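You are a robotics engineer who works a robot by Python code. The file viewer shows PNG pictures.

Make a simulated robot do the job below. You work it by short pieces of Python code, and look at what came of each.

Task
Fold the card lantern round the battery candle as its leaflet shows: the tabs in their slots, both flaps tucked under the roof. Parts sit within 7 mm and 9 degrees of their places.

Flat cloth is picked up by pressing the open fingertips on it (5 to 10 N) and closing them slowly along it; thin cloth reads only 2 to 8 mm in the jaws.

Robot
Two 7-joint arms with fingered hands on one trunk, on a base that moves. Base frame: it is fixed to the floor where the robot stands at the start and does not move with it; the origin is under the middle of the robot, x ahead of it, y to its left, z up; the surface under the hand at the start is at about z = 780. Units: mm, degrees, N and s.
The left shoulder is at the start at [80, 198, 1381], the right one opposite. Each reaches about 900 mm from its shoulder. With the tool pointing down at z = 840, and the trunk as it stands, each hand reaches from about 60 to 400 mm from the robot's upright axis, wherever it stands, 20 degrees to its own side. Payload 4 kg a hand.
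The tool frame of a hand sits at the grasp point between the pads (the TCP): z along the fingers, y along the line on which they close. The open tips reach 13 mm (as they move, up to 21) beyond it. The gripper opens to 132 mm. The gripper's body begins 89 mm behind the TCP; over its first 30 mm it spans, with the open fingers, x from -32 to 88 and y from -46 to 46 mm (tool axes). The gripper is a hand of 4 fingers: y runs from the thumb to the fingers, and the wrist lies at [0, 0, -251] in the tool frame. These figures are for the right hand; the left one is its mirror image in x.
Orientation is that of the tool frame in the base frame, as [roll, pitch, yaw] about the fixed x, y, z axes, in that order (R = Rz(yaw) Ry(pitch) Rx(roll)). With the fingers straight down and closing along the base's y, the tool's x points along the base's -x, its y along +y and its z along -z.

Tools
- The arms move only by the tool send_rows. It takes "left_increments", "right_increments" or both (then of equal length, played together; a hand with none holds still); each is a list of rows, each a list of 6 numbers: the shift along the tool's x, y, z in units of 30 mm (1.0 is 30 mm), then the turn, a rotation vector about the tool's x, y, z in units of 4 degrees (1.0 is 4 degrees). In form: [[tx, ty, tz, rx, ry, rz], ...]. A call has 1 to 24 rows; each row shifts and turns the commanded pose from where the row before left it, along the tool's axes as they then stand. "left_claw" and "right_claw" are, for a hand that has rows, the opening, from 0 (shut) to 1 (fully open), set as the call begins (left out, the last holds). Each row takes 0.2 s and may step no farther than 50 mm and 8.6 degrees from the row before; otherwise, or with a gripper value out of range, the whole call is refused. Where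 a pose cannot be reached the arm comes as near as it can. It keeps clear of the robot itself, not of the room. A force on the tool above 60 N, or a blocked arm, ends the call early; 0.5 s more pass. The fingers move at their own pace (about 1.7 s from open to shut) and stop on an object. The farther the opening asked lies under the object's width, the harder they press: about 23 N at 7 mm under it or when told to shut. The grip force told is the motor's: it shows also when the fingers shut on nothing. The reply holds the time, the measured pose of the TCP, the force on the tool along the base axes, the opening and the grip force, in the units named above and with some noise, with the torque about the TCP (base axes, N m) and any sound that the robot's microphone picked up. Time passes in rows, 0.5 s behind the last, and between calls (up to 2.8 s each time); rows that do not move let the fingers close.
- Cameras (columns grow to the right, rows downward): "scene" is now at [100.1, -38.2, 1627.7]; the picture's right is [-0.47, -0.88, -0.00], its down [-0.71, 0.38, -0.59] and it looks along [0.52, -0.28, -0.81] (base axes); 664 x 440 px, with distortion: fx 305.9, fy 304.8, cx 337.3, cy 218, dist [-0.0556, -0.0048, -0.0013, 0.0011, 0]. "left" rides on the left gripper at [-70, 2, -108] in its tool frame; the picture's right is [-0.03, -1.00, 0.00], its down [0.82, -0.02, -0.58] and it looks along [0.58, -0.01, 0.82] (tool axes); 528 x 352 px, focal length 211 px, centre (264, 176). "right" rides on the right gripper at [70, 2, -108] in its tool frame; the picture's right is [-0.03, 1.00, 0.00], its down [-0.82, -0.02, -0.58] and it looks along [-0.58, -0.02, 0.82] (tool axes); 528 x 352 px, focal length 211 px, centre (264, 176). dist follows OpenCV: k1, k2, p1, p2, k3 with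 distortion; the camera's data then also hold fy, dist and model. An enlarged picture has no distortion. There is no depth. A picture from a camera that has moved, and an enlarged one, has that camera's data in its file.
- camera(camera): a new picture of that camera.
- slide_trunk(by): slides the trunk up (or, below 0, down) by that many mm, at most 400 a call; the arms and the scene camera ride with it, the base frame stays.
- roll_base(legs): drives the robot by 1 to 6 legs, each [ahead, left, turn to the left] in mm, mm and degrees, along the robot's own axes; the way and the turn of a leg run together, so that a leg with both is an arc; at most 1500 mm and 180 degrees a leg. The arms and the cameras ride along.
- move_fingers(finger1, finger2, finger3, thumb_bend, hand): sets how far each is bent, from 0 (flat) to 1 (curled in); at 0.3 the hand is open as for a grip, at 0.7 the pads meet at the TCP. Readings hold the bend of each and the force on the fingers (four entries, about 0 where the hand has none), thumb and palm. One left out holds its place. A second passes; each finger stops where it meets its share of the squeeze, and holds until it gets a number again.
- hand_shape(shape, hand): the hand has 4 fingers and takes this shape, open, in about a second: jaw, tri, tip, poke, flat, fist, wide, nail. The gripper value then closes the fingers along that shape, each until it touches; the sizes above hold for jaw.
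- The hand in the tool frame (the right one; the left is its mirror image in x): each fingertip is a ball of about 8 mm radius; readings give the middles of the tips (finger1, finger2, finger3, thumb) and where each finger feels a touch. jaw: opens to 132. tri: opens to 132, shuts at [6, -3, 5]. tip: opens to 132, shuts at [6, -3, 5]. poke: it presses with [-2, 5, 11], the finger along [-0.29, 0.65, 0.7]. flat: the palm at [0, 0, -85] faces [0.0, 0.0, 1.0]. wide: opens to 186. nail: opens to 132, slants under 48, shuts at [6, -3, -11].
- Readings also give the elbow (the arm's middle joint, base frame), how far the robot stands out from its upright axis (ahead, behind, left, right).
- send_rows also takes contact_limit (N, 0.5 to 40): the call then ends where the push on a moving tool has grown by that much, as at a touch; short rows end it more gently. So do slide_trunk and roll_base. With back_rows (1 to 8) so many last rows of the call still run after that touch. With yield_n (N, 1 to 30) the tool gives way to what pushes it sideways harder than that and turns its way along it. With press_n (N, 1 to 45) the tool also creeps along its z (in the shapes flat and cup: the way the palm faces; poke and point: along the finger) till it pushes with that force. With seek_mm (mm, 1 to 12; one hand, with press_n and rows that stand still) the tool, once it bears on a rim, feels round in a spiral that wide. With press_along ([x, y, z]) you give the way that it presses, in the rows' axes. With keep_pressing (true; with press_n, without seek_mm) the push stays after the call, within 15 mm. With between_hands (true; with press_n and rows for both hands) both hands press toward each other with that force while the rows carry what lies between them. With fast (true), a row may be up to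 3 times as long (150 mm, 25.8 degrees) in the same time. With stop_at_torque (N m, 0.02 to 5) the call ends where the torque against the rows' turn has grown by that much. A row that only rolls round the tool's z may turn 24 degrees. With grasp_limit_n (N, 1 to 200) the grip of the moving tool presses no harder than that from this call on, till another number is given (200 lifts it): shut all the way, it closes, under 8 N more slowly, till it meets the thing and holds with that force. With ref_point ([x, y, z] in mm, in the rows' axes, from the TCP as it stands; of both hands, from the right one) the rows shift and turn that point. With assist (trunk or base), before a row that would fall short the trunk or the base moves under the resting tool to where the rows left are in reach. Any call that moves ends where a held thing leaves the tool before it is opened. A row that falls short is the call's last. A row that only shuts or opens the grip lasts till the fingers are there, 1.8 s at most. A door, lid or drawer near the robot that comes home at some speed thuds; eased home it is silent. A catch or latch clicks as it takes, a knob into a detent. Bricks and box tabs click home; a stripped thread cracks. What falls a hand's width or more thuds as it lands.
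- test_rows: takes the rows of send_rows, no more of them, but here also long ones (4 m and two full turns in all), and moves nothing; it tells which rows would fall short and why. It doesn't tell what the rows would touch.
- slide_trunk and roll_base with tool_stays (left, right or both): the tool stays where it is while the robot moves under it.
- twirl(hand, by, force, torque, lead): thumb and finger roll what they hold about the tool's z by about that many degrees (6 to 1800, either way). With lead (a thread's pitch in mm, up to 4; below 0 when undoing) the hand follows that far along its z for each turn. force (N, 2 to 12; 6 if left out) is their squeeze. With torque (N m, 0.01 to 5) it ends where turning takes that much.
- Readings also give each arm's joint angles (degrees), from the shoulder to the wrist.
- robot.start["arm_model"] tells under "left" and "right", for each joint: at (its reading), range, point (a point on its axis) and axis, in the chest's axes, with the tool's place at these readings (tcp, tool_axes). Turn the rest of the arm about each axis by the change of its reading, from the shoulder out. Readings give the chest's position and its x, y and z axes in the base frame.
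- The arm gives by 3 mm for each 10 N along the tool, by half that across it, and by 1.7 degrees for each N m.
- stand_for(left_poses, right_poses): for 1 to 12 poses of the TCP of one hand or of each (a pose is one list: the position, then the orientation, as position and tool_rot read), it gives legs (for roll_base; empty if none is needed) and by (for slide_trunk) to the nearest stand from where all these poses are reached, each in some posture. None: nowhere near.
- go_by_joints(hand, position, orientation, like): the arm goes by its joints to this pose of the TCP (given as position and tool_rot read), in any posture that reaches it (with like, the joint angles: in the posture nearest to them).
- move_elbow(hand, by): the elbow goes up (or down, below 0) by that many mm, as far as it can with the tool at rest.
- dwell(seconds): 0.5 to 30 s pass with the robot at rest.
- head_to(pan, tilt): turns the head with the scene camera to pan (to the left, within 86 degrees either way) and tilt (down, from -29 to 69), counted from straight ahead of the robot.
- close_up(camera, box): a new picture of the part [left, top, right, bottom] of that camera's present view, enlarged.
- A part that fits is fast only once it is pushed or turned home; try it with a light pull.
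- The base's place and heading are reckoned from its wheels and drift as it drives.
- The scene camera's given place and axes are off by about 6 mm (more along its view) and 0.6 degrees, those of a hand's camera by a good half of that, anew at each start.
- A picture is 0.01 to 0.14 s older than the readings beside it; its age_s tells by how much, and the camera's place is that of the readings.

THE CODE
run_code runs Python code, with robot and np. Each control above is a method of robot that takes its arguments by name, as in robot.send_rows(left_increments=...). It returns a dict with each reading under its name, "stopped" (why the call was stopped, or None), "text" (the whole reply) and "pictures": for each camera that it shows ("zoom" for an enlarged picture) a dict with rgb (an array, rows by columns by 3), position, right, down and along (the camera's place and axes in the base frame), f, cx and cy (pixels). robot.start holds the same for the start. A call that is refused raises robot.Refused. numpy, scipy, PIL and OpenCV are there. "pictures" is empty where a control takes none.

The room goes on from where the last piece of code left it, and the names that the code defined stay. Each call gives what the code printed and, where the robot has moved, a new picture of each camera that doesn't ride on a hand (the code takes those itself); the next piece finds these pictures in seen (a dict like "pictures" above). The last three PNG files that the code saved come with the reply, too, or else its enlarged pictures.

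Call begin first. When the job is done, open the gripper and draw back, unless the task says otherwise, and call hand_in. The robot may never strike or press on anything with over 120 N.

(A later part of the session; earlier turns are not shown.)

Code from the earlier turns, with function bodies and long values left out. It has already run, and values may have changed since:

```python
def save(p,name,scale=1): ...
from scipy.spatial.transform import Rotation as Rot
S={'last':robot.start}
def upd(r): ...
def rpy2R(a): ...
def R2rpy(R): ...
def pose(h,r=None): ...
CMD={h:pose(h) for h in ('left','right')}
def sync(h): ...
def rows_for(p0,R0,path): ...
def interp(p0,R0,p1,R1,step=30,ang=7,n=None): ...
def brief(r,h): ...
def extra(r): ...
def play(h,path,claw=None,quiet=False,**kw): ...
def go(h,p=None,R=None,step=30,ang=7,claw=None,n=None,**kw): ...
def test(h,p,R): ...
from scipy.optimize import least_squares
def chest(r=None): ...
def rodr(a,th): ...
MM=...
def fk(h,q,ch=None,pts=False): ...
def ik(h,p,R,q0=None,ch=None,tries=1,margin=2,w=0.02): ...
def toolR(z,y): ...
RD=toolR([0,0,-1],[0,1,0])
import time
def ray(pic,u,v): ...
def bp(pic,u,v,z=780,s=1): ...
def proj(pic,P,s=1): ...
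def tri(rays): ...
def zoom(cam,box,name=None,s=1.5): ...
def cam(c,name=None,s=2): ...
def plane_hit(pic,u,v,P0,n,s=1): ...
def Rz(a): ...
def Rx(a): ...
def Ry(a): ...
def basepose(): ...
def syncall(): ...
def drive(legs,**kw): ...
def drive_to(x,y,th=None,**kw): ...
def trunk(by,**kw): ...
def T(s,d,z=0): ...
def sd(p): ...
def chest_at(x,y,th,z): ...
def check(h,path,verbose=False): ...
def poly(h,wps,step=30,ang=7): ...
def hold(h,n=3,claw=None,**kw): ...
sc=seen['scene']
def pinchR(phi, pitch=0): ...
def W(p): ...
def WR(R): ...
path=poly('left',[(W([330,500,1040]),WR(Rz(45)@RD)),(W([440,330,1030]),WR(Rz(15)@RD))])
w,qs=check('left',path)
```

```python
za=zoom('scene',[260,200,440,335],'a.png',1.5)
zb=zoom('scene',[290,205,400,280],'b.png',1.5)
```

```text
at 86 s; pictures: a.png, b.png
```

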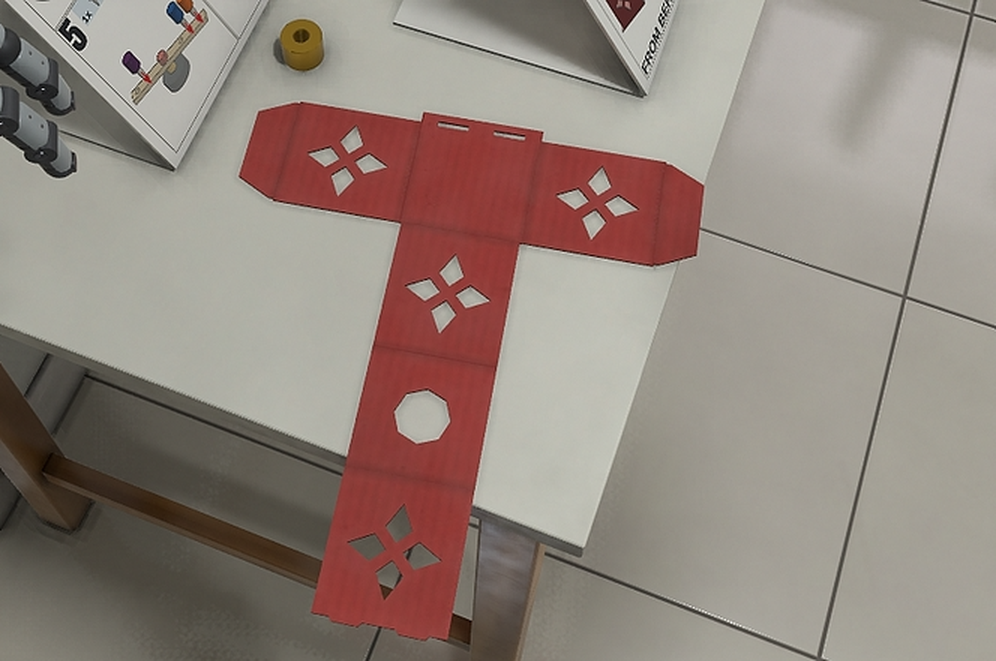

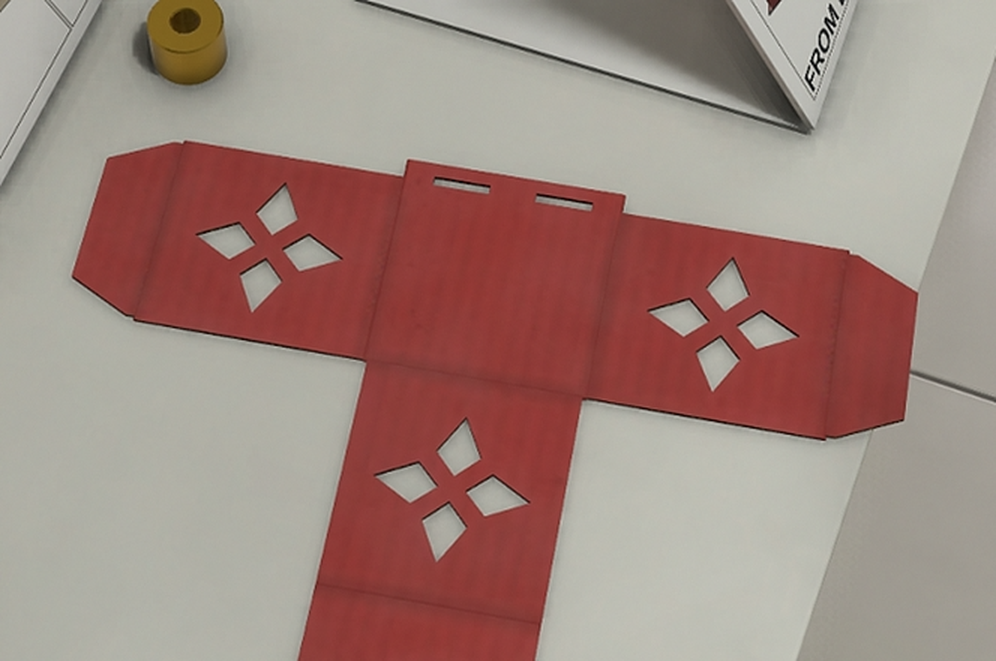

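```python
PB={'lipL':(408,160),'lipR':(626,195),'c1L':(366,360),'c1R':(582,399),'c2L':(317,583),'c2R':(540,624),'dLa':(184,141),'dLb':(134,320),'fLa':(107,158),'fLb':(73,277),'dRa':(849,251),'dRb':(826,440),'fRa':(918,293),'fRb':(903,420),'s1a':(434,177),'s1b':(490,186),'s1c':(488,194),'s2a':(537,194),'s2b':(593,203),'s2c':(592,211),'dL0':(404,176),'dR0':(622,213),'yellow':(189,60),'leaf':(810,131)}
G={k:bp(zb,u,v,782,1.5) for k,(u,v) in PB.items()}
PA={'c3L':(345,463),'c3R':(476,489),'endL':(311,613),'endR':(448,639),'t1a':(331,621),'t1b':(362,627),'t2a':(398,635),'t2b':(428,641),'tcorner':(583,549),'tfront':(764,0),'tleft':(0,323),'ringBL':(176,169),'leaffoot':(393,23)}
G.update({k:bp(za,u,v,782,1.5) for k,(u,v) in PA.items()})
for k in G: print(k,G[k])
ctr=(G['c1L']+G['c1R']+G['dL0']+G['dR0'])/4; print('ctr',ctr)
RC=Rz(-90)@RD
path=poly('right',[(np.r_[ctr[0]-100,ctr[1]+60,1040],RC),(np.r_[ctr[:2],930],RC)],step=20)
w,qs=check('right',path); print(w,qs[-1])
print(ik('right',np.r_[ctr[:2],796],RC,qs[-1]))
```

```text
lipL [ 556.1 -268.   782. ]
lipR [ 471.  -266.8  782. ]
c1L [ 556.4 -180.5  782. ]
c1R [ 475.4 -178.3  782. ]
c2L [557.4 -91.4 782. ]
c2R [477.7 -89.7 782. ]
dLa [ 643.4 -261.7  782. ]
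dLb [ 644.7 -182.1  782. ]
fLa [ 671.1 -249.1  782. ]
fLb [ 671.5 -196.   782. ]
dRa [ 384.5 -256.8  782. ]
dRb [ 385.7 -177.   782. ]
fRa [ 357.3 -243.3  782. ]
fRb [ 358.8 -189.8  782. ]
s1a [ 544.9 -262.2  782. ]
s1b [ 523.  -261.9  782. ]
s1c [ 523.2 -258.3  782. ]
s2a [ 504.7 -261.5  782. ]
s2b [ 482.9 -261.2  782. ]
s2c [ 482.8 -257.6  782. ]
dL0 [ 556.4 -260.7  782. ]
dR0 [ 471.4 -258.7  782. ]
yellow [ 649.6 -298.7  782. ]
leaf [ 404.1 -307.6  782. ]
c3L [559.9 -12.9 782. ]
c3R [478.2 -10.7 782. ]
endL [561.5  77.3 782. ]
endR [480.6  78.  782. ]
t1a [549.1  79.7 782. ]
t1b [530.7  80.  782. ]
t2a [509.4  80.8 782. ]
t2b [491.7  81.1 782. ]
tcorner [409.9  14.  782. ]
tfront [ 325.3 -406.   782. ]
tleft [798.3 -65.1 782. ]
ringBL [ 715.9 -194.4  782. ]
leaffoot [ 591.5 -339.2  782. ]
ctr [ 514.9 -219.5  782. ]
0.003923118475679799 [-26.7  35.5  18.4  35.3 145.3 108.4  83.7]
(array([-26.7,  55. , -12.1,  18.9, 161.4,  68.2,  99.7]), np.float64(22.077576525421136))
at 86 s; pictures: none, as the robot has not moved
```

```python
r=go('left',[700,-20,1030],step=20,claw=0.4)
drive([[40,0,0]])
trunk(1270-S['last']['chest position'][2])
print(pose('left')[0],pose('right')[0])
path=poly('right',[(np.r_[ctr[0]-120,ctr[1]+40,920],RC),(np.r_[ctr[:2],880],RC)],step=20)
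w,qs=check('right',path); print(w,qs[-1])
print(ik('right',np.r_[ctr[:2],796],RC,qs[-1]))
if w<2: play('right',path)
pr=cam('right','a.png',2)
```

```text
left pos [ 697.9  -19.8 1029.8] rot [-179.9   -0.1  107. ] F [-0.1  0.  -0.3] w 55.7 ff [0.0, 0.1, 0.0, 0.0, 0.0, 0.0] stop None t 88.1
   > left joints allow a turn about the tool's z of: [0.0, -330.0]
base [443.1 318.6 -88.3] None [543.0, 275.0, 315.0, 320.0]
chest [444.3, 316.2, 1272.7] None
[699.4 -60.  878.1] [ 197.4 -169.8  908.7]
0.0019620706566611263 [-28.6  20.5  40.8  47.6 126.1 140.   66.4]
(array([-28.6,  22.3,  28.5,  47.5, 138.2, 121.6,  78.5]), np.float64(0.00547040304726592))
right pos [ 516.1 -218.5  878.5] rot [-179.8    0.2   90. ] F [-0.4 -0.7  0.6] w 17.5 ff [11.1, 7.7, 11.4, 0.1, 8.1, 0.1] stop None t 95.9
   > right joints allow a turn about the tool's z of: [110.0, -250.0]
at 96 s; pictures: scene, a.png
```

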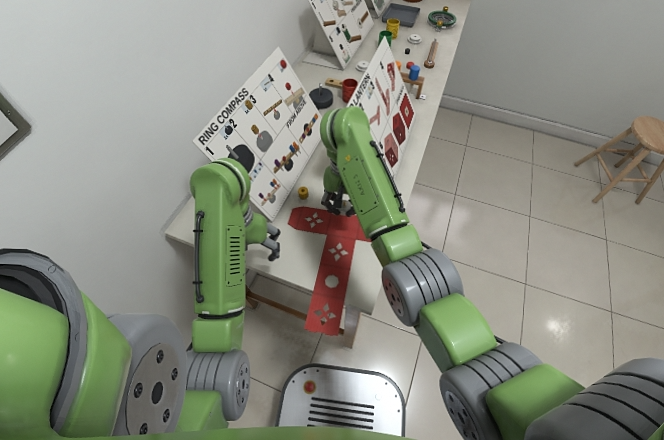

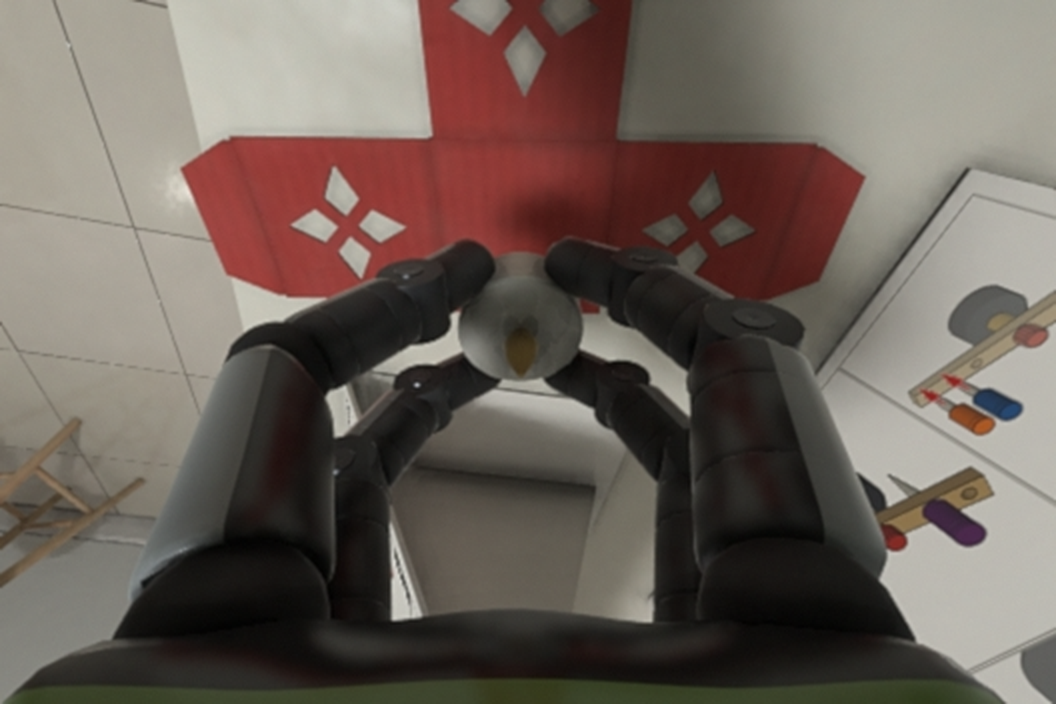

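```python
for k,(u,v) in {'c1R':(432,138),'c1L':(617,140),'dRb':(230,137),'dLb':(818,143),'fRb':(181,168),'fLb':(865,177),'fRa':(227,272),'fLa':(821,279),'lipL':(599,313),'starR':(348,224),'starL':(699,228)}.items(): print(k,bp(pr,u,v,782,2),G.get(k))
p,R=pose('right'); print('tcp',p,'candle top',bp(pr,520,327,p[2]+2.5,2))
r=go('right',np.r_[ctr[:2],825],step=15)
pr=cam('right','a.png',2)
```

```text
c1R [ 475.2 -177.8  782. ] [ 475.4 -178.3  782. ]
c1L [ 555.7 -180.7  782. ] [ 556.4 -180.5  782. ]
dRb [ 387.4 -175.2  782. ] [ 385.7 -177.   782. ]
dLb [ 643.6 -184.2  782. ] [ 644.7 -182.1  782. ]
fRb [ 359.7 -187.1  782. ] [ 358.8 -189.8  782. ]
fLb [ 670.2 -199.   782. ] [ 671.5 -196.   782. ]
fRa [ 358.1 -237.9  782. ] [ 357.3 -243.3  782. ]
fLa [ 669.1 -249.8  782. ] [ 671.1 -249.1  782. ]
lipL [ 554.  -267.5  782. ] [ 556.1 -268.   782. ]
starR [ 428.3 -214.4  782. ] None
starL [ 599.5 -220.8  782. ] None
tcp [ 516.1 -218.5  878.5] candle top [ 514.1 -213.8  881. ]
right pos [ 515.  -220.7  823.1] rot [-179.9    0.2   90. ] F [-0.3  0.3  0.9] w 17.5 ff [11.2, 7.8, 11.4, 0.0, 8.2, 0.1] stop None t 97.2
   > right joints allow a turn about the tool's z of: [100.0, -260.0]
at 97 s; pictures: scene, a.png
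```

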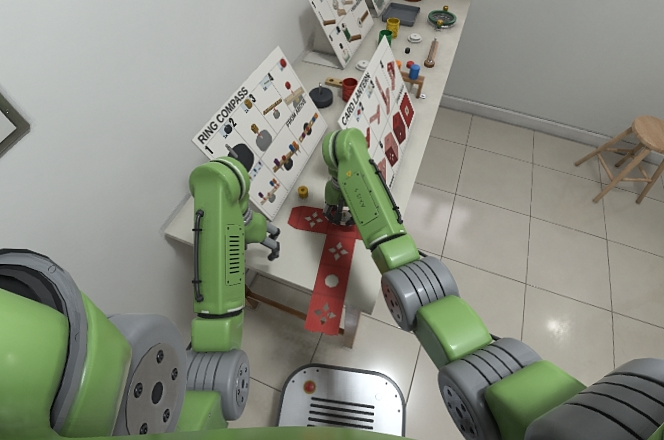

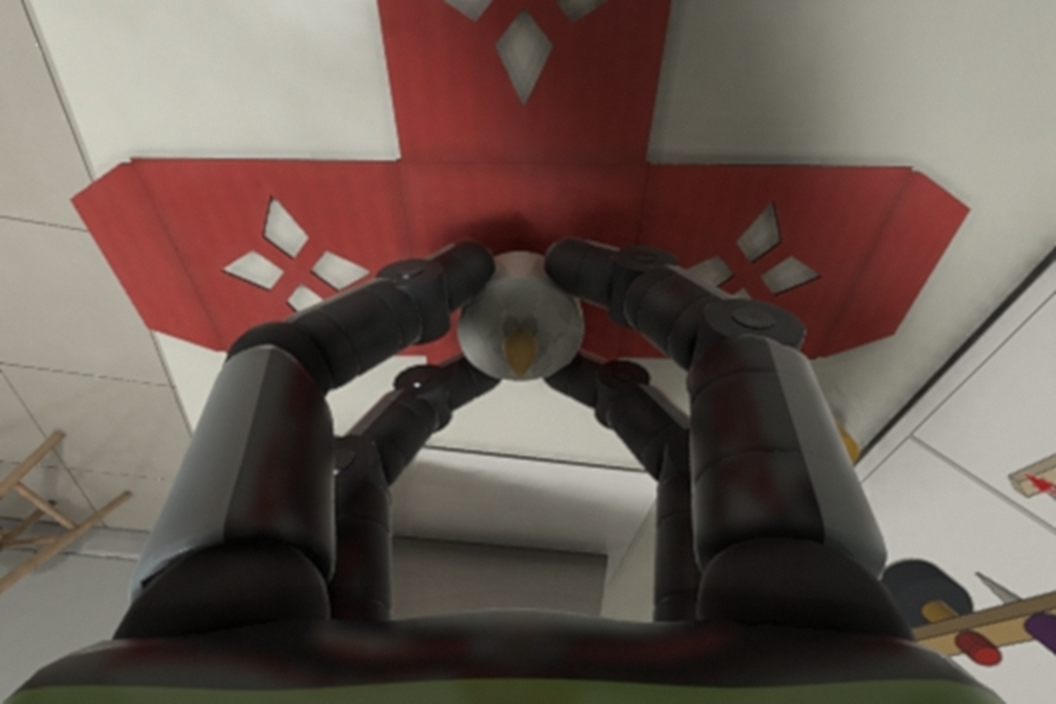

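```python
Q={k:bp(pr,u,v,782,2) for k,(u,v) in {'c1R':(400,158),'c1L':(648,161),'dRb':(131,158),'dLb':(912,167),'starR':(295,268),'starL':(750,272)}.items()}
for k in Q: print(k,Q[k])
p,R=pose('right'); ct=bp(pr,520,327,p[2]+3,2); print('tcp',p,'candle top',ct, 'dia',np.linalg.norm(bp(pr,458,327,p[2]+3,2)-bp(pr,583,327,p[2]+3,2)))
mid=(Q['starR']+Q['starL'])/2; print(mid)
```

```text
c1R [ 475.5 -177.   782. ]
c1L [ 556.3 -180.   782. ]
dRb [ 387.9 -174.9  782. ]
dLb [ 643.5 -184.   782. ]
starR [ 428.  -214.4  782. ]
starL [ 600.6 -220.3  782. ]
tcp [ 515.  -220.7  823.1] candle top [ 513.9 -215.2  826.1] dia 36.47929680353576
[ 514.3 -217.4  782. ]
at 97 s; pictures: none, as the robot has not moved
```

```python
r=go('right',[515.2,-219.8,802],step=8)
r=go('right',[515.2,-219.8,793],step=2,contact_limit=2.5)
print(r['right_fingertips'])
r=hold('right',5,claw=0.36)
r=go('right',CMD['right'][0]+[0,0,60],step=10)
pr=cam('right','a.png',2)
```

```text
right pos [ 516.5 -220.5  802. ] rot [-179.9    0.2   90. ] F [-0.9  0.3 -0.2] w 17.6 ff [11.3, 8.2, 11.5, 0.1, 8.4, 0.1] stop None t 98.3
   > right joints allow a turn about the tool's z of: [100.0, -260.0]
right pos [ 515.  -221.1  797.8] rot [-180.     0.3   90.1] F [-0.2  0.4  0.2] w 17.5 ff [11.4, 8.2, 11.8, 0.1, 8.2, 0.0] stop stopped in row 4 (right hand): the force on the tool changed by as much as was asked; the commanded pose now lies on the row's line, as far along as the tool got t 99.7
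   > right joints allow a turn about the tool's z of: [90.0, -260.0]
   > stopped in row 4 (right hand): the force on the tool changed by as much as was asked; the commanded pose now lies on the row's line, as far along as the tool got
[[18.3, 14.2, 4.5], [-18.3, 13.4, 4.3], [-17.8, -14.8, 4.5], [18.5, -15.6, 3.7]]
right pos [ 515.  -221.   797.7] rot [-180.     0.3   90. ] F [-0.3  0.3  0. ] w 48.2 ff [0.0, 0.0, 0.0, 0.1, 0.0, 0.0] stop None t 101.8
   > right joints allow a turn about the tool's z of: [90.0, -260.0]
right pos [ 516.1 -220.5  856.4] rot [180.    0.4  90. ] F [ 0.7  0.4 -0.5] w 48.2 ff [0.0, 0.0, 0.0, 0.0, 0.0, 0.0] stop None t 103.4
   > right joints allow a turn about the tool's z of: [110.0, -250.0]
at 103 s; pictures: scene, a.png
```

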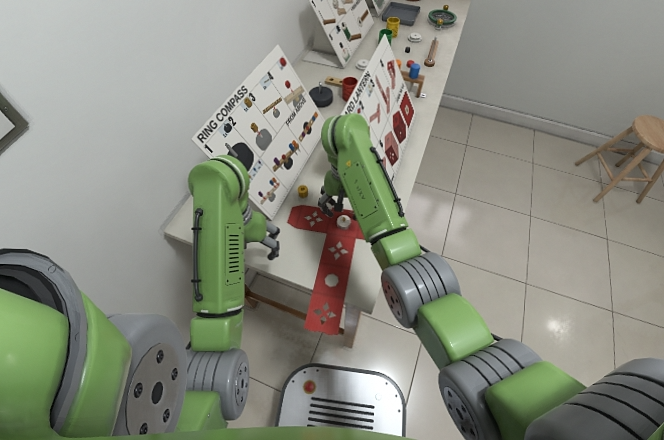

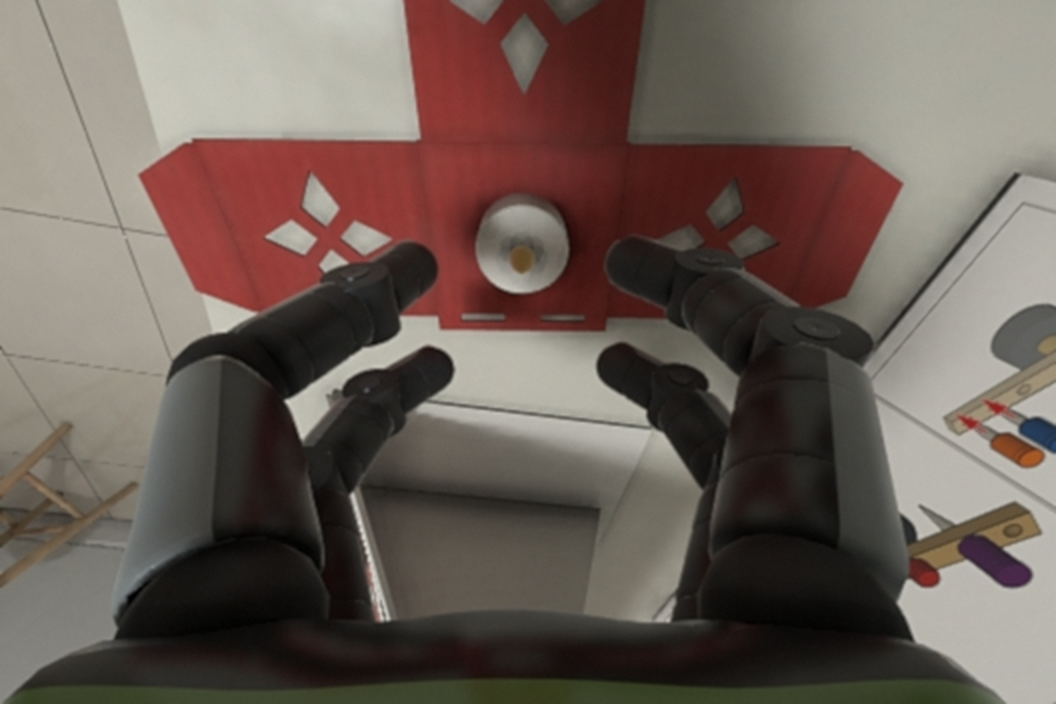

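```python
CAL=[]
def snap(c,box=None):
    r=robot.camera(camera=c) if box is None else robot.close_up(camera=c,box=box)
    pic=dict(r['pictures'][c if box is None else 'zoom']); pic['cam']=c
    return pic
def still(): return upd(robot.dwell(seconds=0.5))
def safe_go(h,wps,step=25,**kw):
    path=poly(h,wps,step); w,qs=check(h,path)
    if w>2: print('UNREACHABLE',w,qs[-1]); return None
    return play(h,path,**kw)
def calsnap(h):
    r=still(); pic=snap(h); pic['tcp']=pose(h); CAL.append(pic); return pic
hold('right',3,claw=0.8,quiet=True)
calsnap('right')
for p,R in [([516,-120,900],RC),([480,-200,890],Rz(60)@RC),([500,-190,850],Rz(90)@RC),([516,-170,900],Rz(-70)@RC),([470,-120,890],Ry(-25)@Rz(30)@RC)]:
    if safe_go('right',[(p,R)],quiet=True): calsnap('right')
def sheet(pics,name,cols=2,s=1):
    ims=[np.asarray(p['rgb']).astype(np.uint8) if isinstance(p,dict) else p for p in pics]; h=max(i.shape[0] for i in ims); w=max(i.shape[1] for i in ims)
    rows=(len(ims)+cols-1)//cols; out=np.zeros((rows*h,cols*w,3),np.uint8)
    for k,i in enumerate(ims): out[(k//cols)*h:(k//cols)*h+i.shape[0],(k%cols)*w:(k%cols)*w+i.shape[1]]=i
    save({'rgb':out},name,s)
sheet(CAL,'a.png')
print({k:v for k,v in CAL[0].items() if k!='rgb'})
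```

```text
{'position': array([ 517.6, -150.5,  963. ]), 'right': array([ 1., -0., -0.]), 'down': array([-0. , -0.8,  0.6]), 'along': array([-0. , -0.6, -0.8]), 'f': 211.3, 'cx': 264.0, 'cy': 176.0, 'age_s': 0.079, 'cam': 'right', 'tcp': (array([ 516.3, -220.6,  856.3]), array([[ 0.,  1., -0.],
       [ 1., -0., -0.],
       [-0., -0., -1.]]))}
at 122 s; pictures: scene, a.png
```

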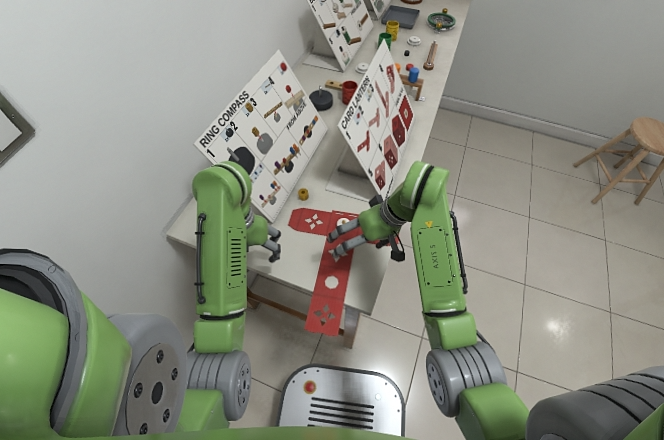

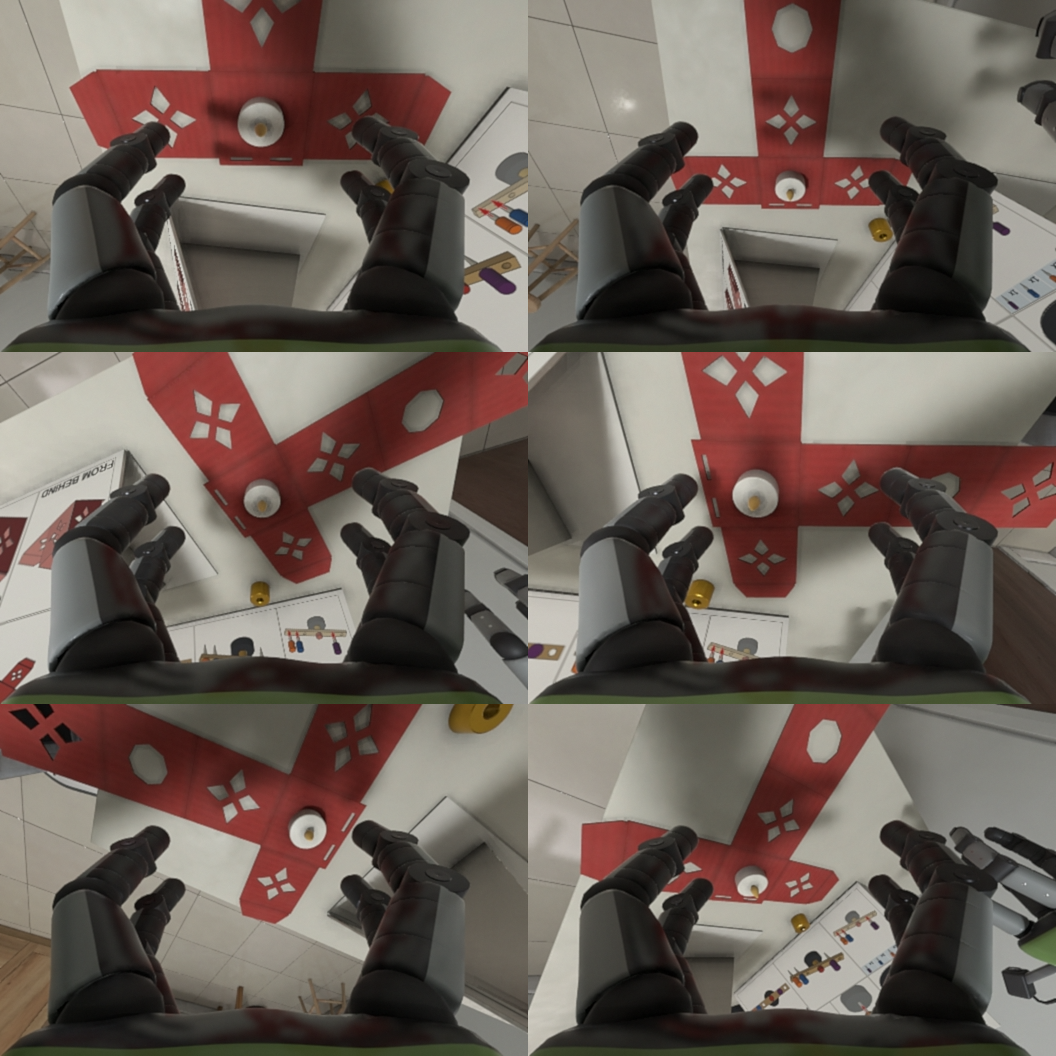

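```python
def zoom_at(c,P,half,name=None,s=1.5):
    pic=robot.camera(camera=c)['pictures'][c]; u,v=proj(pic,np.array(P,float))[0]
    H,Wd=np.asarray(pic['rgb']).shape[:2]; hv=half*H/Wd
    u=np.clip(u,half,Wd-half); v=np.clip(v,hv,H-hv)
    z=snap(c,[int(round(x)) for x in (u-half,v-hv,u+half,v+hv)]); z['tcp']=pose(c) if c!='scene' else None
    if name: save(z,name,s)
    return z
safe_go('right',[([500,-150,890],RC),([515,-280+10,850],RC)],quiet=True); still()
zs=zoom_at('right',[515,-245,782],80,'a.png',2); CAL.append(zs)
safe_go('right',[([515,-150,890],RC),([470,-20,880],Rz(90)@RC),([520,40,860],Rz(90)@RC)],quiet=True); calsnap('right')
zt=zoom_at('right',[520,50,782],100,'b.png',2); CAL.append(zt)
```

```text
at 131 s; pictures: scene, a.png, b.png
```

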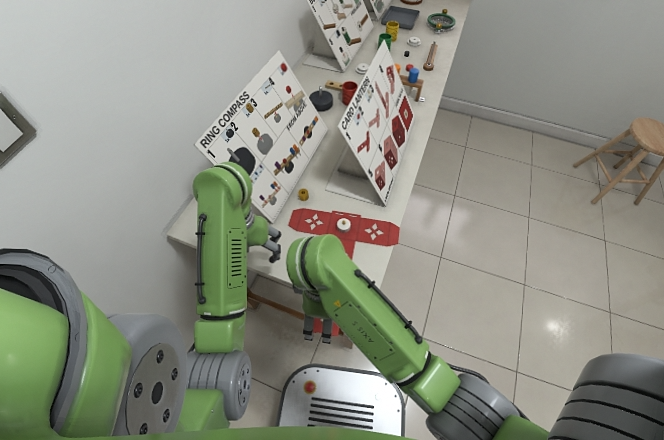

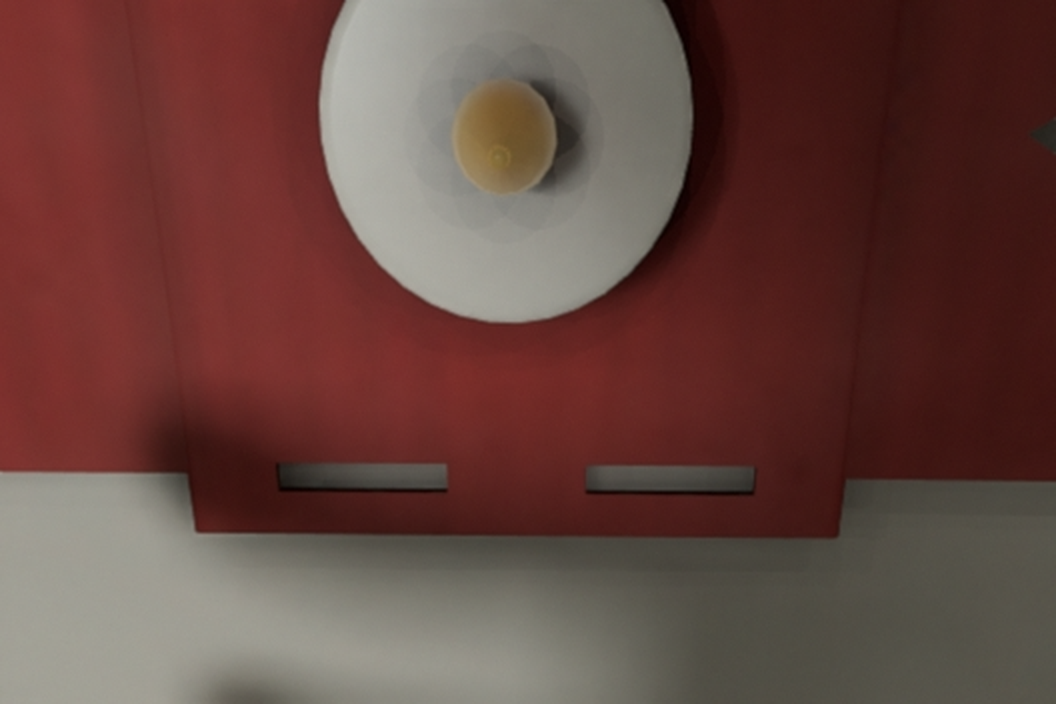

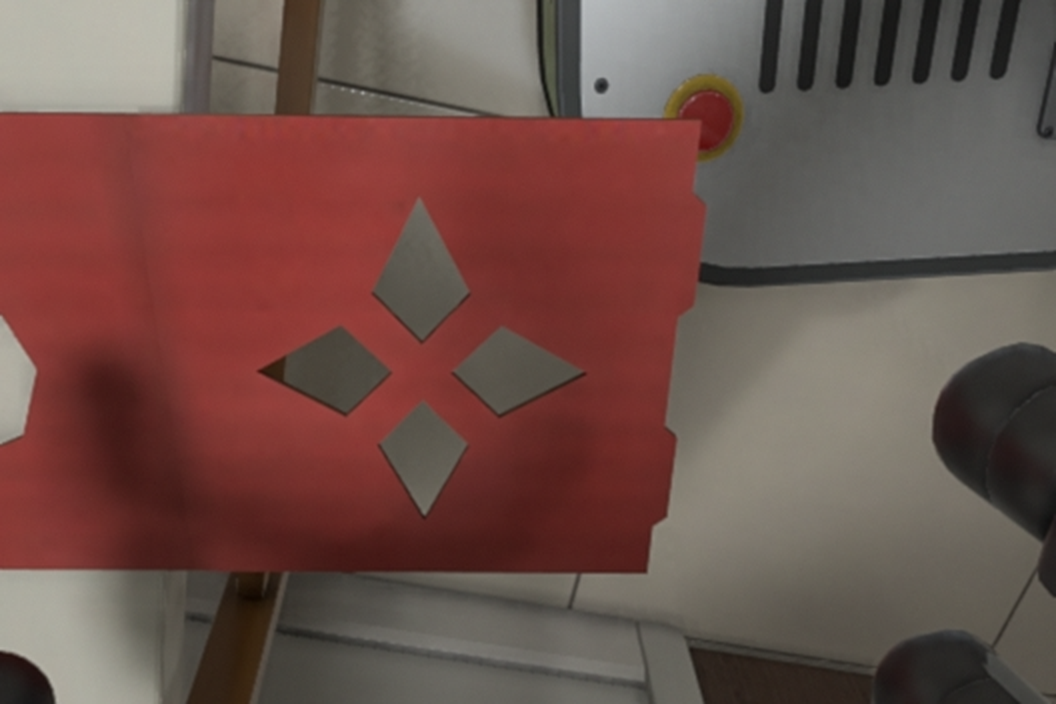

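```python
safe_go('right',[([420,-20,900],Rz(90)@RC),([250,-120,900],Rz(90)@RC)],quiet=True)
hold('left',3,claw=0.8,quiet=True)
for p,a in [([560,-100,900],-70),([540,-170,890],-30),([530,-190,860],10),([520,-150,880],50),([516,-200,860],90),([510,-120,900],130)]:
    if safe_go('left',[(p,Rz(a)@RD)],quiet=True): calsnap('left')
sheet(CAL[-6:],'a.png')
safe_go('left',[([600,-80,900],Rz(60)@RD),([690,-50,900],Rz(0)@RD)],quiet=True)
still()
zsc=snap('scene',[260,200,440,345]); CAL.append(zsc); save(zsc,'b.png',1.5)
```

```text
at 155 s; pictures: scene, a.png, b.png
```

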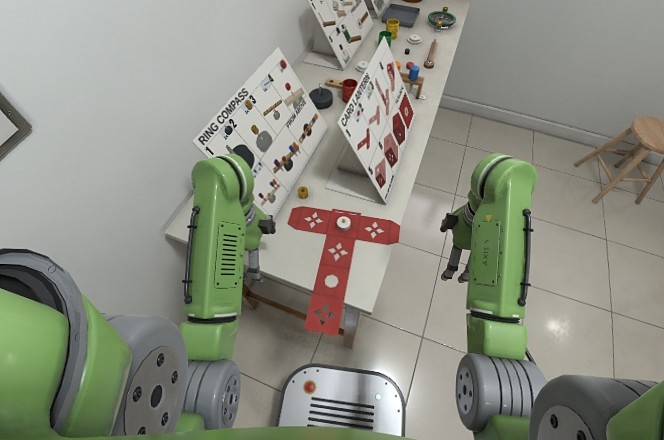

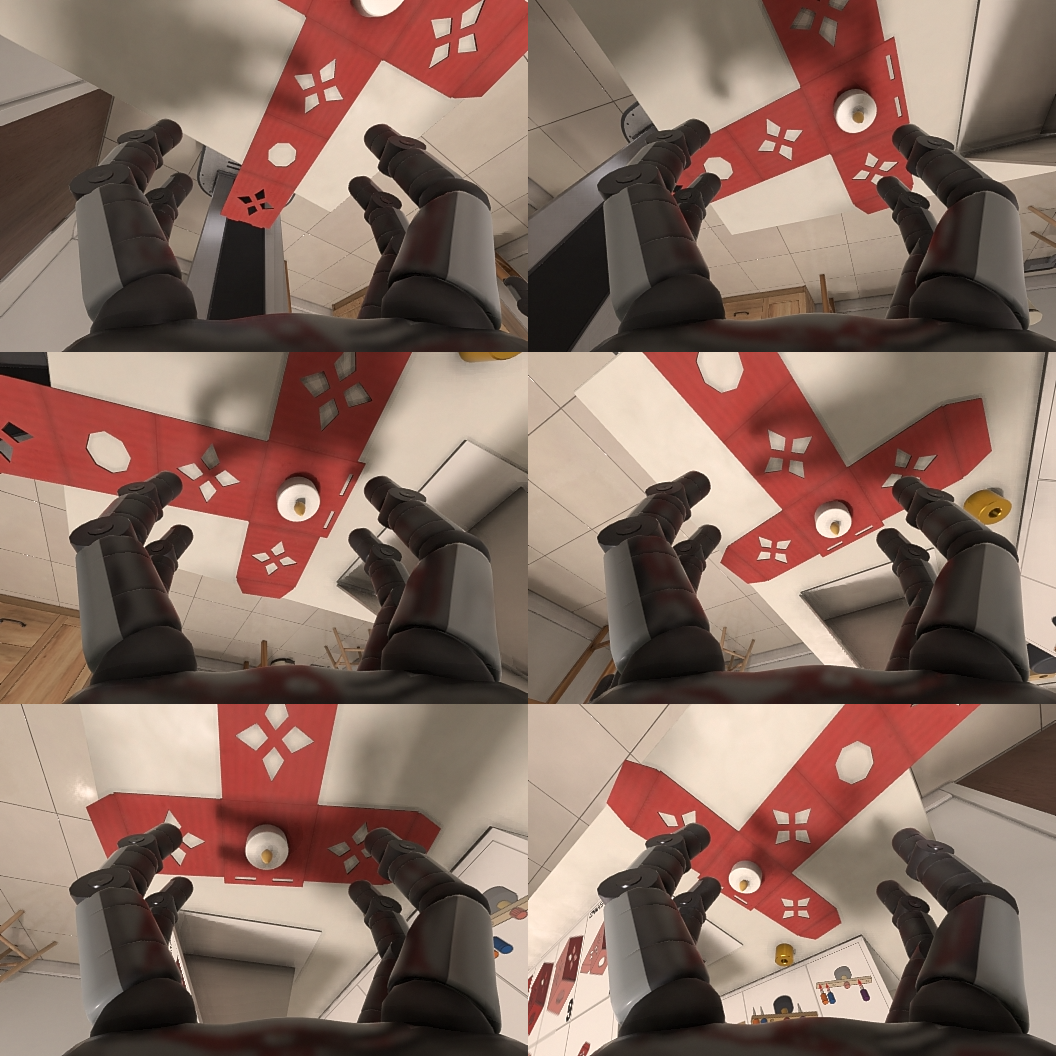

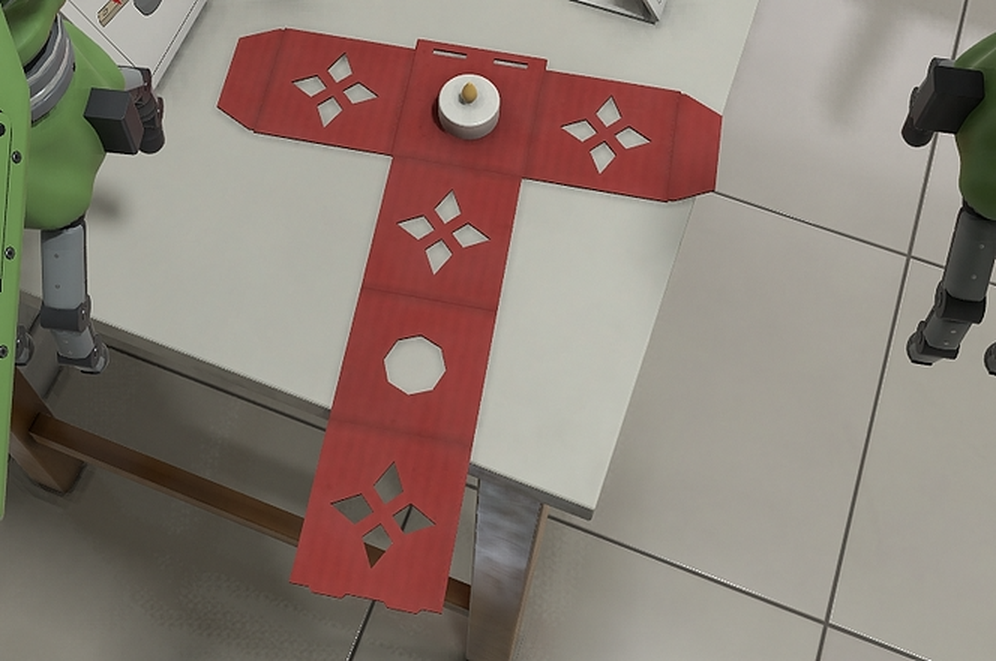

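```python
np.set_printoptions(precision=2,suppress=True)
C0=np.array([514.3,-218.5,0]); yaw0=-1.8
def tocard(P): return Rz(-yaw0)@(P-C0)
for k,(u,v) in {'lipR':(195,532),'lipL':(839,537),'dR':(188,472),'dL':(845,479),'s1':(277,462),'s2':(447,464),'s3':(447,492),'s4':(278,491),'t1':(586,465),'t2':(756,466),'t3':(753,495),'t4':(586,493),'crR':(128,0),'crL':(905,0)}.items(): print(k,tocard(bp(zs,u,v,782.5,2)))
for k,(u,v) in {'endR':(701,121),'t1':(694,193),'t2':(707,204),'t3':(694,305),'t4':(679,317),'t5':(666,427),'t6':(677,436),'t7':(667,518),'t8':(652,527),'endL':(647,573),'k_out':(419,197),'k_s1':(372,293),'k_s2':(469,293),'k_in':(422,342),'k2out':(424,519),'k3out':(259,371),'k4out':(586,373),'c3R':(124,115),'c3L':(190,569),'oct':(37,372)}.items(): print(k,tocard(bp(zt,u,v,782.5,2)))
for k,(u,v) in {'c1L':(392,155),'c1R':(522,179),'c2L':(362,286),'c2R':(496,310),'c3L':(329,421),'c3R':(470,445),'endL':(290,582),'oct1':(420,336),'oct2':(446,371),'oct3':(409,394),'oct4':(385,359),'w1':(452,189),'w2':(434,274),'dl1':(290,89),'dl2':(378,94),'dr1':(561,128),'dr2':(650,143),'dLa':(285,28),'dLb':(253,133),'fLa':(238,39),'fLb':(217,105),'dRa':(680,91),'dRb':(669,202),'fRa':(721,117),'fRb':(714,190)}.items(): print(k,tocard(bp(zsc,u,v,782.5,1.5)))
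```

```text
lipR [-42.84 -49.46 782.5 ]
lipL [ 41.9  -49.68 782.5 ]
dR [-42.58 -41.44 782.5 ]
dL [ 41.72 -41.9  782.5 ]
s1 [-31.02 -40.09 782.5 ]
s2 [ -9.32 -40.23 782.5 ]
s3 [ -9.47 -43.89 782.5 ]
s4 [-31.31 -43.88 782.5 ]
t1 [  8.43 -40.26 782.5 ]
t2 [ 30.15 -40.28 782.5 ]
t3 [ 30.09 -44.08 782.5 ]
t4 [  8.49 -43.93 782.5 ]
crR [-41.43   9.85 782.5 ]
crL [ 41.63  10.22 782.5 ]
endR [-39.02 293.72 782.5 ]
t1 [-28.68 293.91 782.5 ]
t2 [-27.04 296.17 782.5 ]
t3 [-11.06 296.05 782.5 ]
t4 [ -9.03 293.78 782.5 ]
t5 [ 10.66 293.7  782.5 ]
t6 [ 12.37 295.84 782.5 ]
t7 [ 28.86 295.82 782.5 ]
t8 [ 30.78 293.2  782.5 ]
endL [ 40.86 293.23 782.5 ]
k_out [-27.89 250.65 782.5 ]
k_s1 [-12.81 242.54 782.5 ]
k_s2 [-12.88 258.58 782.5 ]
k_in [ -4.57 250.64 782.5 ]
k2out [ 29.27 250.31 782.5 ]
k3out [  0.65 222.44 782.5 ]
k4out [  0.76 278.83 782.5 ]
c3R [-39.45 206.24 782.5 ]
c3L [ 40.33 204.95 782.5 ]
oct [  1.   184.15 782.5 ]
c1L [ 41.34  39.19 782.5 ]
c1R [-40.12  39.57 782.5 ]
c2L [ 39.39 127.77 782.5 ]
c2R [-39.9  126.79 782.5 ]
c3L [ 38.72 209.68 782.5 ]
c3R [-40.12 207.21 782.5 ]
endL [ 37.83 296.59 782.5 ]
oct1 [ -0.19 151.11 782.5 ]
oct2 [-18.88 168.54 782.5 ]
oct3 [ -1.3  185.78 782.5 ]
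oct4 [ 16.36 168.54 782.5 ]
w1 [  0.43  54.88 782.5 ]
w2 [ -0.23 111.91 782.5 ]
dl1 [115.36   5.5  782.5 ]
dl2 [ 59.71  -2.1  782.5 ]
dr1 [-57.88  -0.77 782.5 ]
dr2 [-113.66   -1.22  782.5 ]
dLa [130.65 -39.2  782.5 ]
dLb [129.66  41.31 782.5 ]
fLa [158.36 -24.7  782.5 ]
fLb [157.45  26.23 782.5 ]
dRa [-127.74  -42.76  782.5 ]
dRb [-129.87   37.21  782.5 ]
fRa [-155.06  -28.8   782.5 ]
fRb [-155.74   23.6   782.5 ]
at 155 s; pictures: none, as the robot has not moved
```

```python
from scipy.ndimage import map_coordinates, gaussian_filter
D=dict(hw=40.,fw=42.2,v1=40.,H1=87.,L2=80.5,H3=86.5,lip=-48.5,slot=-41.,slw=1.9,dh=42.,Hd=86.,dw=40.,fl=27.5,fb=38.5,ft=26.,ks=43.5,ks3=43.5,kd=43.5,ko=28.4,ki=5.2,km=13.4,kw=8.0,oc=17.6,t=1.8,tab=2.3)
def star(cy,D):
    out=[]
    for k in range(4):
        a=k*np.pi/2; Rm=np.array([[np.cos(a),-np.sin(a)],[np.sin(a),np.cos(a)]])
        out.append((np.array([[D['ki'],0],[D['km'],D['kw']],[D['ko'],0],[D['km'],-D['kw']]])@Rm.T)+[0,cy])
    return out
def segs_closed(P): return [(P[i],P[(i+1)%len(P)]) for i in range(len(P))]
def segs_open(P): return [(P[i],P[i+1]) for i in range(len(P)-1)]
def shapes(D):
    # per panel: outer polygon (ccw), holes (cw), free edges; local: x across, y away from the hinge, z = inner face normal
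    A=lambda x:np.array(x,float); hw=D['hw']; S_={}
    fw=D['fw']; s=D['slot']; w=D['slw']
    holes=[A([[a,s-w],[a,s+w],[b,s+w],[b,s-w]]) for a,b in ((-30.8,-9),(9,30.8))]
    S_['floor']=(A([[-fw,D['lip']],[fw,D['lip']],[fw,D['v1']],[-fw,D['v1']]]),holes,segs_open(A([[-fw,-D['dw']],[-fw,D['lip']],[fw,D['lip']],[fw,-D['dw']]])))
    def rect(w,h): return A([[-w,0],[w,0],[w,h],[-w,h]])
    def sides(w,h): return [(A([w,0]),A([w,h])),(A([-w,h]),A([-w,0]))]
    S_['wall']=(rect(hw,D['H1']),star(D['ks'],D),sides(hw,D['H1']))
    S_['roof']=(rect(hw,D['L2']),[A([[D['oc']*np.cos(-k*np.pi/4),D['L2']/2+D['oc']*np.sin(-k*np.pi/4)] for k in range(8)])],sides(hw,D['L2']))
    H=D['H3'];tb=D['tab']; P=A([[hw,0],[hw,H],[29.8,H],[28,H+tb],[11.8,H+tb],[10,H],[-10,H],[-11.8,H+tb],[-28,H+tb],[-29.8,H],[-hw,H],[-hw,0]])
    S_['front']=(P,star(D['ks3'],D),segs_open(P))
    for n in 'FN':
        S_['door'+n]=(rect(D['dw'],D['Hd']),star(D['kd'],D),sides(D['dw'],D['Hd']))
        P=A([[D['fb'],0],[D['fb'],2],[D['ft'],D['fl']],[-D['ft'],D['fl']],[-D['fb'],2],[-D['fb'],0]]); S_['flap'+n]=(P,[],segs_open(P))
    return S_
def frames(st,D):
    F={}; R=Rz(st['yaw'])@Rx(st.get('rx',0))@Ry(st.get('ry',0)); o=np.array([st['x'],st['y'],st['z']]); F['floor']=(o,R)
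    def ch(par,off,pre,a):
        o,R=F[par]; return (o+R@np.array(off,float),R@pre@Rx(a))
    I=np.eye(3)
    F['wall']=ch('floor',[0,D['v1'],0],I,st['a1']); F['roof']=ch('wall',[0,D['H1'],0],I,st['a2']); F['front']=ch('roof',[0,D['L2'],0],I,st['a3'])
    F['doorF']=ch('floor',[D['dh'],0,0],Rz(-90),st['dF']); F['flapF']=ch('doorF',[0,D['Hd'],0],I,st['fF'])
    F['doorN']=ch('floor',[-D['dh'],0,0],Rz(90),st['dN']); F['flapN']=ch('doorN',[0,D['Hd'],0],I,st['fN'])
    return F
def edge_samples(D,counts=None,sp=6):
    out={};cn={}
    for n,(P,holes,free) in shapes(D).items():
        sg=list(free)+[s for h in holes for s in segs_closed(h)]; pts=[];nr=[];cn[n]=[]
        for j,(a,b) in enumerate(sg):
            L=np.linalg.norm(b-a); k=counts[n][j] if counts else (0 if L<5 else max(1,int(L/sp))); cn[n].append(k)
            for i in range(k):
                f=(i+1)/(k+1); pts.append(a+(b-a)*f); d=(b-a)/L; nr.append([d[1],-d[0]])
        out[n]=(np.array(pts),np.array(nr))
    return out,cn
_,CNT=edge_samples(D)
def model_pts(st,D,ES=None):
    ES=ES or edge_samples(D,CNT)[0]; F=frames(st,D); P=[];N=[];Z=[];names=[]
    for n,(pts,nr) in ES.items():
        o,R=F[n]; P.append(o+pts@R[:,:2].T); N.append(nr@R[:,:2].T); Z.append(np.tile(R[:,2],(len(pts),1))); names+=[n]*len(pts)
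    return np.vstack(P),np.vstack(N),np.vstack(Z),np.array(names)
CC={'left':np.zeros(6),'right':np.zeros(6),'scene':np.zeros(6)}
def fix(pic,c=None):
    c=CC[pic['cam']] if c is None else c
    M=np.c_[pic['right'],pic['down'],pic['along']]; M0=pic.get('M0',M)
    Q=M0@Rot.from_rotvec(c[3:],degrees=True).as_matrix()@M0.T; M2=Q@M
    q=dict(pic); q['position']=np.array(pic['position'])+M0@c[:3]; q['right'],q['down'],q['along']=M2.T; return q
def silh(pic,P,N,Z,t):
    # silhouette point of a thick edge and its outward image normal
    view=P-pic['position']; Tn=np.cross(Z,N); m=np.cross(Tn,view); m*=np.sign(np.sum(m*N,1))[:,None]
    Ps=P+Z*(np.sign(np.sum(m*Z,1))*t/2)[:,None]
    uv=proj(pic,Ps); tg=proj(pic,Ps+Tn*0.5)-uv; tg/=np.linalg.norm(tg,axis=1)[:,None]+1e-9
    n=np.c_[tg[:,1],-tg[:,0]]; n*=np.sign(np.sum((proj(pic,Ps+N*0.5)-uv)*n,1))[:,None]
    return uv,n,(view@pic['along'])>20
def redmap(pic):
    if 'red' not in pic:
        a=np.asarray(pic['rgb']).astype(float); a=gaussian_filter(a,(0.6,0.6,0))
        pic['red']=(a[...,0]-a[...,1])/(a[...,0]+a[...,1]+12); pic['G']=a[...,1]; pic['Rr']=a[...,0]; pic['diff']=a[...,0]-a[...,1]
    return pic['red']
def match(pic,uv,n,ok,rad):
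    red=redmap(pic); H,Wd=red.shape; ts=np.arange(-rad-3,rad+3.01,0.25)
    X=uv[:,0,None]+n[:,0,None]*ts; Y=uv[:,1,None]+n[:,1,None]*ts
    ok=ok&(X.min(1)>1)&(X.max(1)<Wd-2)&(Y.min(1)>1)&(Y.max(1)<H-2)
    V=map_coordinates(red,[Y,X],order=1); Gd=map_coordinates(pic['diff'],[Y,X],order=1); Gg=map_coordinates(pic['G'],[Y,X],order=1)
    off=np.zeros(len(uv)); good=np.zeros(len(uv),bool); k=10
    for i in np.where(ok)[0]:
        v=V[i]; c=np.where((v[:-1]>0.22)&(v[1:]<=0.22))[0]; c=c[(c>=k)&(c<len(v)-k-1)]
        c=[j for j in c if v[j-k]>0.3 and v[j+k]<0.16 and Gg[i,j+k]>55 and Gd[i,j-k]>22]
        if not c: continue
        j=min(c,key=lambda j:abs(ts[j])); g=Gg[i,j-k:j+k+1]; lo=g[:6].mean(); hi=g[-2:].mean()
        if hi-lo>25:
            m=(lo+hi)/2; cc=np.where((g[:-1]<m)&(g[1:]>=m))[0]
            if len(cc)==0: continue
            jj=cc[0]; off[i]=ts[j-k+jj]+0.25*(m-g[jj])/(g[jj+1]-g[jj])
        else: off[i]=ts[j]
        good[i]=True
    return uv+n*off[:,None],good
st=dict(x=514.3,y=-218.5,z=781.7,yaw=-1.8,a1=0,a2=0,a3=0,dF=0,fF=0,dN=0,fN=0)
print([np.round(p['along'],2) for p in (CAL[6],CAL[7],CAL[8])], CAL[8]['cx'],CAL[8]['cy'],CAL[8]['f'])
dk=['hw','fw','H1','L2','H3','lip','slot','slw','Hd','dw','fl','fb','ft','ks','ks3','kd','ko','ki','km','kw','oc','t','tab']; sk=['x','y','z','yaw','a2','a3','fF','fN']
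D0=dict(D); st0=dict(st)
def unpack(x):
    s=dict(st); s.update(zip(sk,x[:len(sk)])); d=dict(D); d.update(zip(dk,x[len(sk):len(sk)+len(dk)])); r=x[len(sk)+len(dk):]
    return s,d,{'left':r[:6],'right':r[6:12],'scene':r[12:18]},r[18:].reshape(-1,3)
x=np.r_[[st[k] for k in sk],[D[k] for k in dk],np.zeros(18),np.zeros(3*len(CAL))]; x0=x.copy()
sig=np.r_[10,10,0.7,3,2,3,2,2,np.full(len(dk),1.5),[3,3,3,.4,.4,.4]*2,6,6,10,.6,.6,.6,np.full(3*len(CAL),0.15)]
def picfix(p,cc,dp): return fix(p,cc[p['cam']]+np.r_[0,0,0,dp])
t0=time.time()
for it,rad in enumerate((5,3,2)):
    s,d,cc,dp=unpack(x); P,N,Z,names=model_pts(s,d); M=[]
    for p,e in zip(CAL,dp):
        uv,n,ok=silh(picfix(p,cc,e),P,N,Z,d['t']); sc_=max(1,p['f']/300); tgt,good=match(p,uv,n,ok,rad*sc_); M.append((tgt[good],n[good],good,sc_))
    def res(x):
        s,d,cc,dp=unpack(x); P,N,Z,_=model_pts(s,d); out=[]
        for p,e,(tgt,n,good,sc_) in zip(CAL,dp,M):
            uv,_,_=silh(picfix(p,cc,e),P[good],N[good],Z[good],d['t']); r=np.sum((uv-tgt)*n,1)/sc_/0.5; out.append(np.sign(r)*np.sqrt(np.log1p(r*r)))
        return np.concatenate(out+[(x-x0)/sig])
    sol=least_squares(res,x,x_scale=sig,max_nfev=10); x=sol.x; print(it,[int(m[2].sum()) for m in M],np.sqrt(np.mean(sol.fun**2)),time.time()-t0)
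s,d,cc,dp=unpack(x); print({k:round(float(v),2) for k,v in s.items()}); print({k:round(float(v),2) for k,v in d.items()}); print(cc); print(dp)
```

```text
[array([-0.02, -0.58, -0.82]), array([ 0.58, -0.01, -0.81]), array([ 0.58, -0.01, -0.81])] 235.0 330.4 558.0
0 [155, 197, 227, 185, 226, 185, 35, 167, 65, 139, 108, 162, 144, 99, 216, 313] 0.45387797445575967 11.330678939819336
1 [158, 196, 243, 242, 234, 188, 35, 169, 68, 174, 184, 239, 213, 162, 222, 312] 0.41010683733430087 25.439677953720093
2 [159, 195, 243, 242, 236, 189, 35, 170, 68, 174, 184, 240, 215, 161, 222, 312] 0.40806286107887196 38.268407583236694
{'x': 515.17, 'y': -221.25, 'z': 780.11, 'yaw': -1.92, 'a1': 0.0, 'a2': 0.02, 'a3': 0.11, 'dF': 0.0, 'fF': 0.5, 'dN': 0.0, 'fN': -0.29}
{'hw': 40.33, 'fw': 42.56, 'v1': 40.0, 'H1': 88.83, 'L2': 82.12, 'H3': 87.41, 'lip': -47.84, 'slot': -40.19, 'slw': 2.01, 'dh': 42.0, 'Hd': 87.25, 'dw': 39.82, 'fl': 28.32, 'fb': 39.44, 'ft': 26.24, 'ks': 44.94, 'ks3': 44.01, 'kd': 44.9, 'ko': 29.23, 'ki': 5.07, 'km': 13.5, 'kw': 8.55, 'oc': 18.13, 't': 1.59, 'tab': 2.42}
{'left': array([-4.65,  0.22, -0.03, -0.11,  0.03,  0.08]), 'right': array([ 1.25,  1.72, -0.27,  0.09,  0.24, -0.06]), 'scene': array([-1.69, -1.55, -0.16, -0.05,  0.15,  0.67])}
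[[-0.03  0.02 -0.01]
 [ 0.18 -0.01 -0.1 ]
 [-0.47 -0.02 -0.05]
 [-0.13  0.19  0.04]
 [-0.25 -0.14 -0.02]
 [-0.05  0.11  0.04]
 [ 0.31 -0.1   0.01]
 [ 0.17  0.02  0.06]
 [ 0.28 -0.04  0.03]
 [ 0.06 -0.07 -0.03]
 [-0.05  0.01 -0.03]
 [ 0.13  0.15  0.06]
 [ 0.06  0.02  0.11]
 [-0.03 -0.16 -0.16]
 [-0.19  0.07  0.05]
 [-0.    0.01  0.04]]
at 155 s; pictures: none, as the robot has not moved
```

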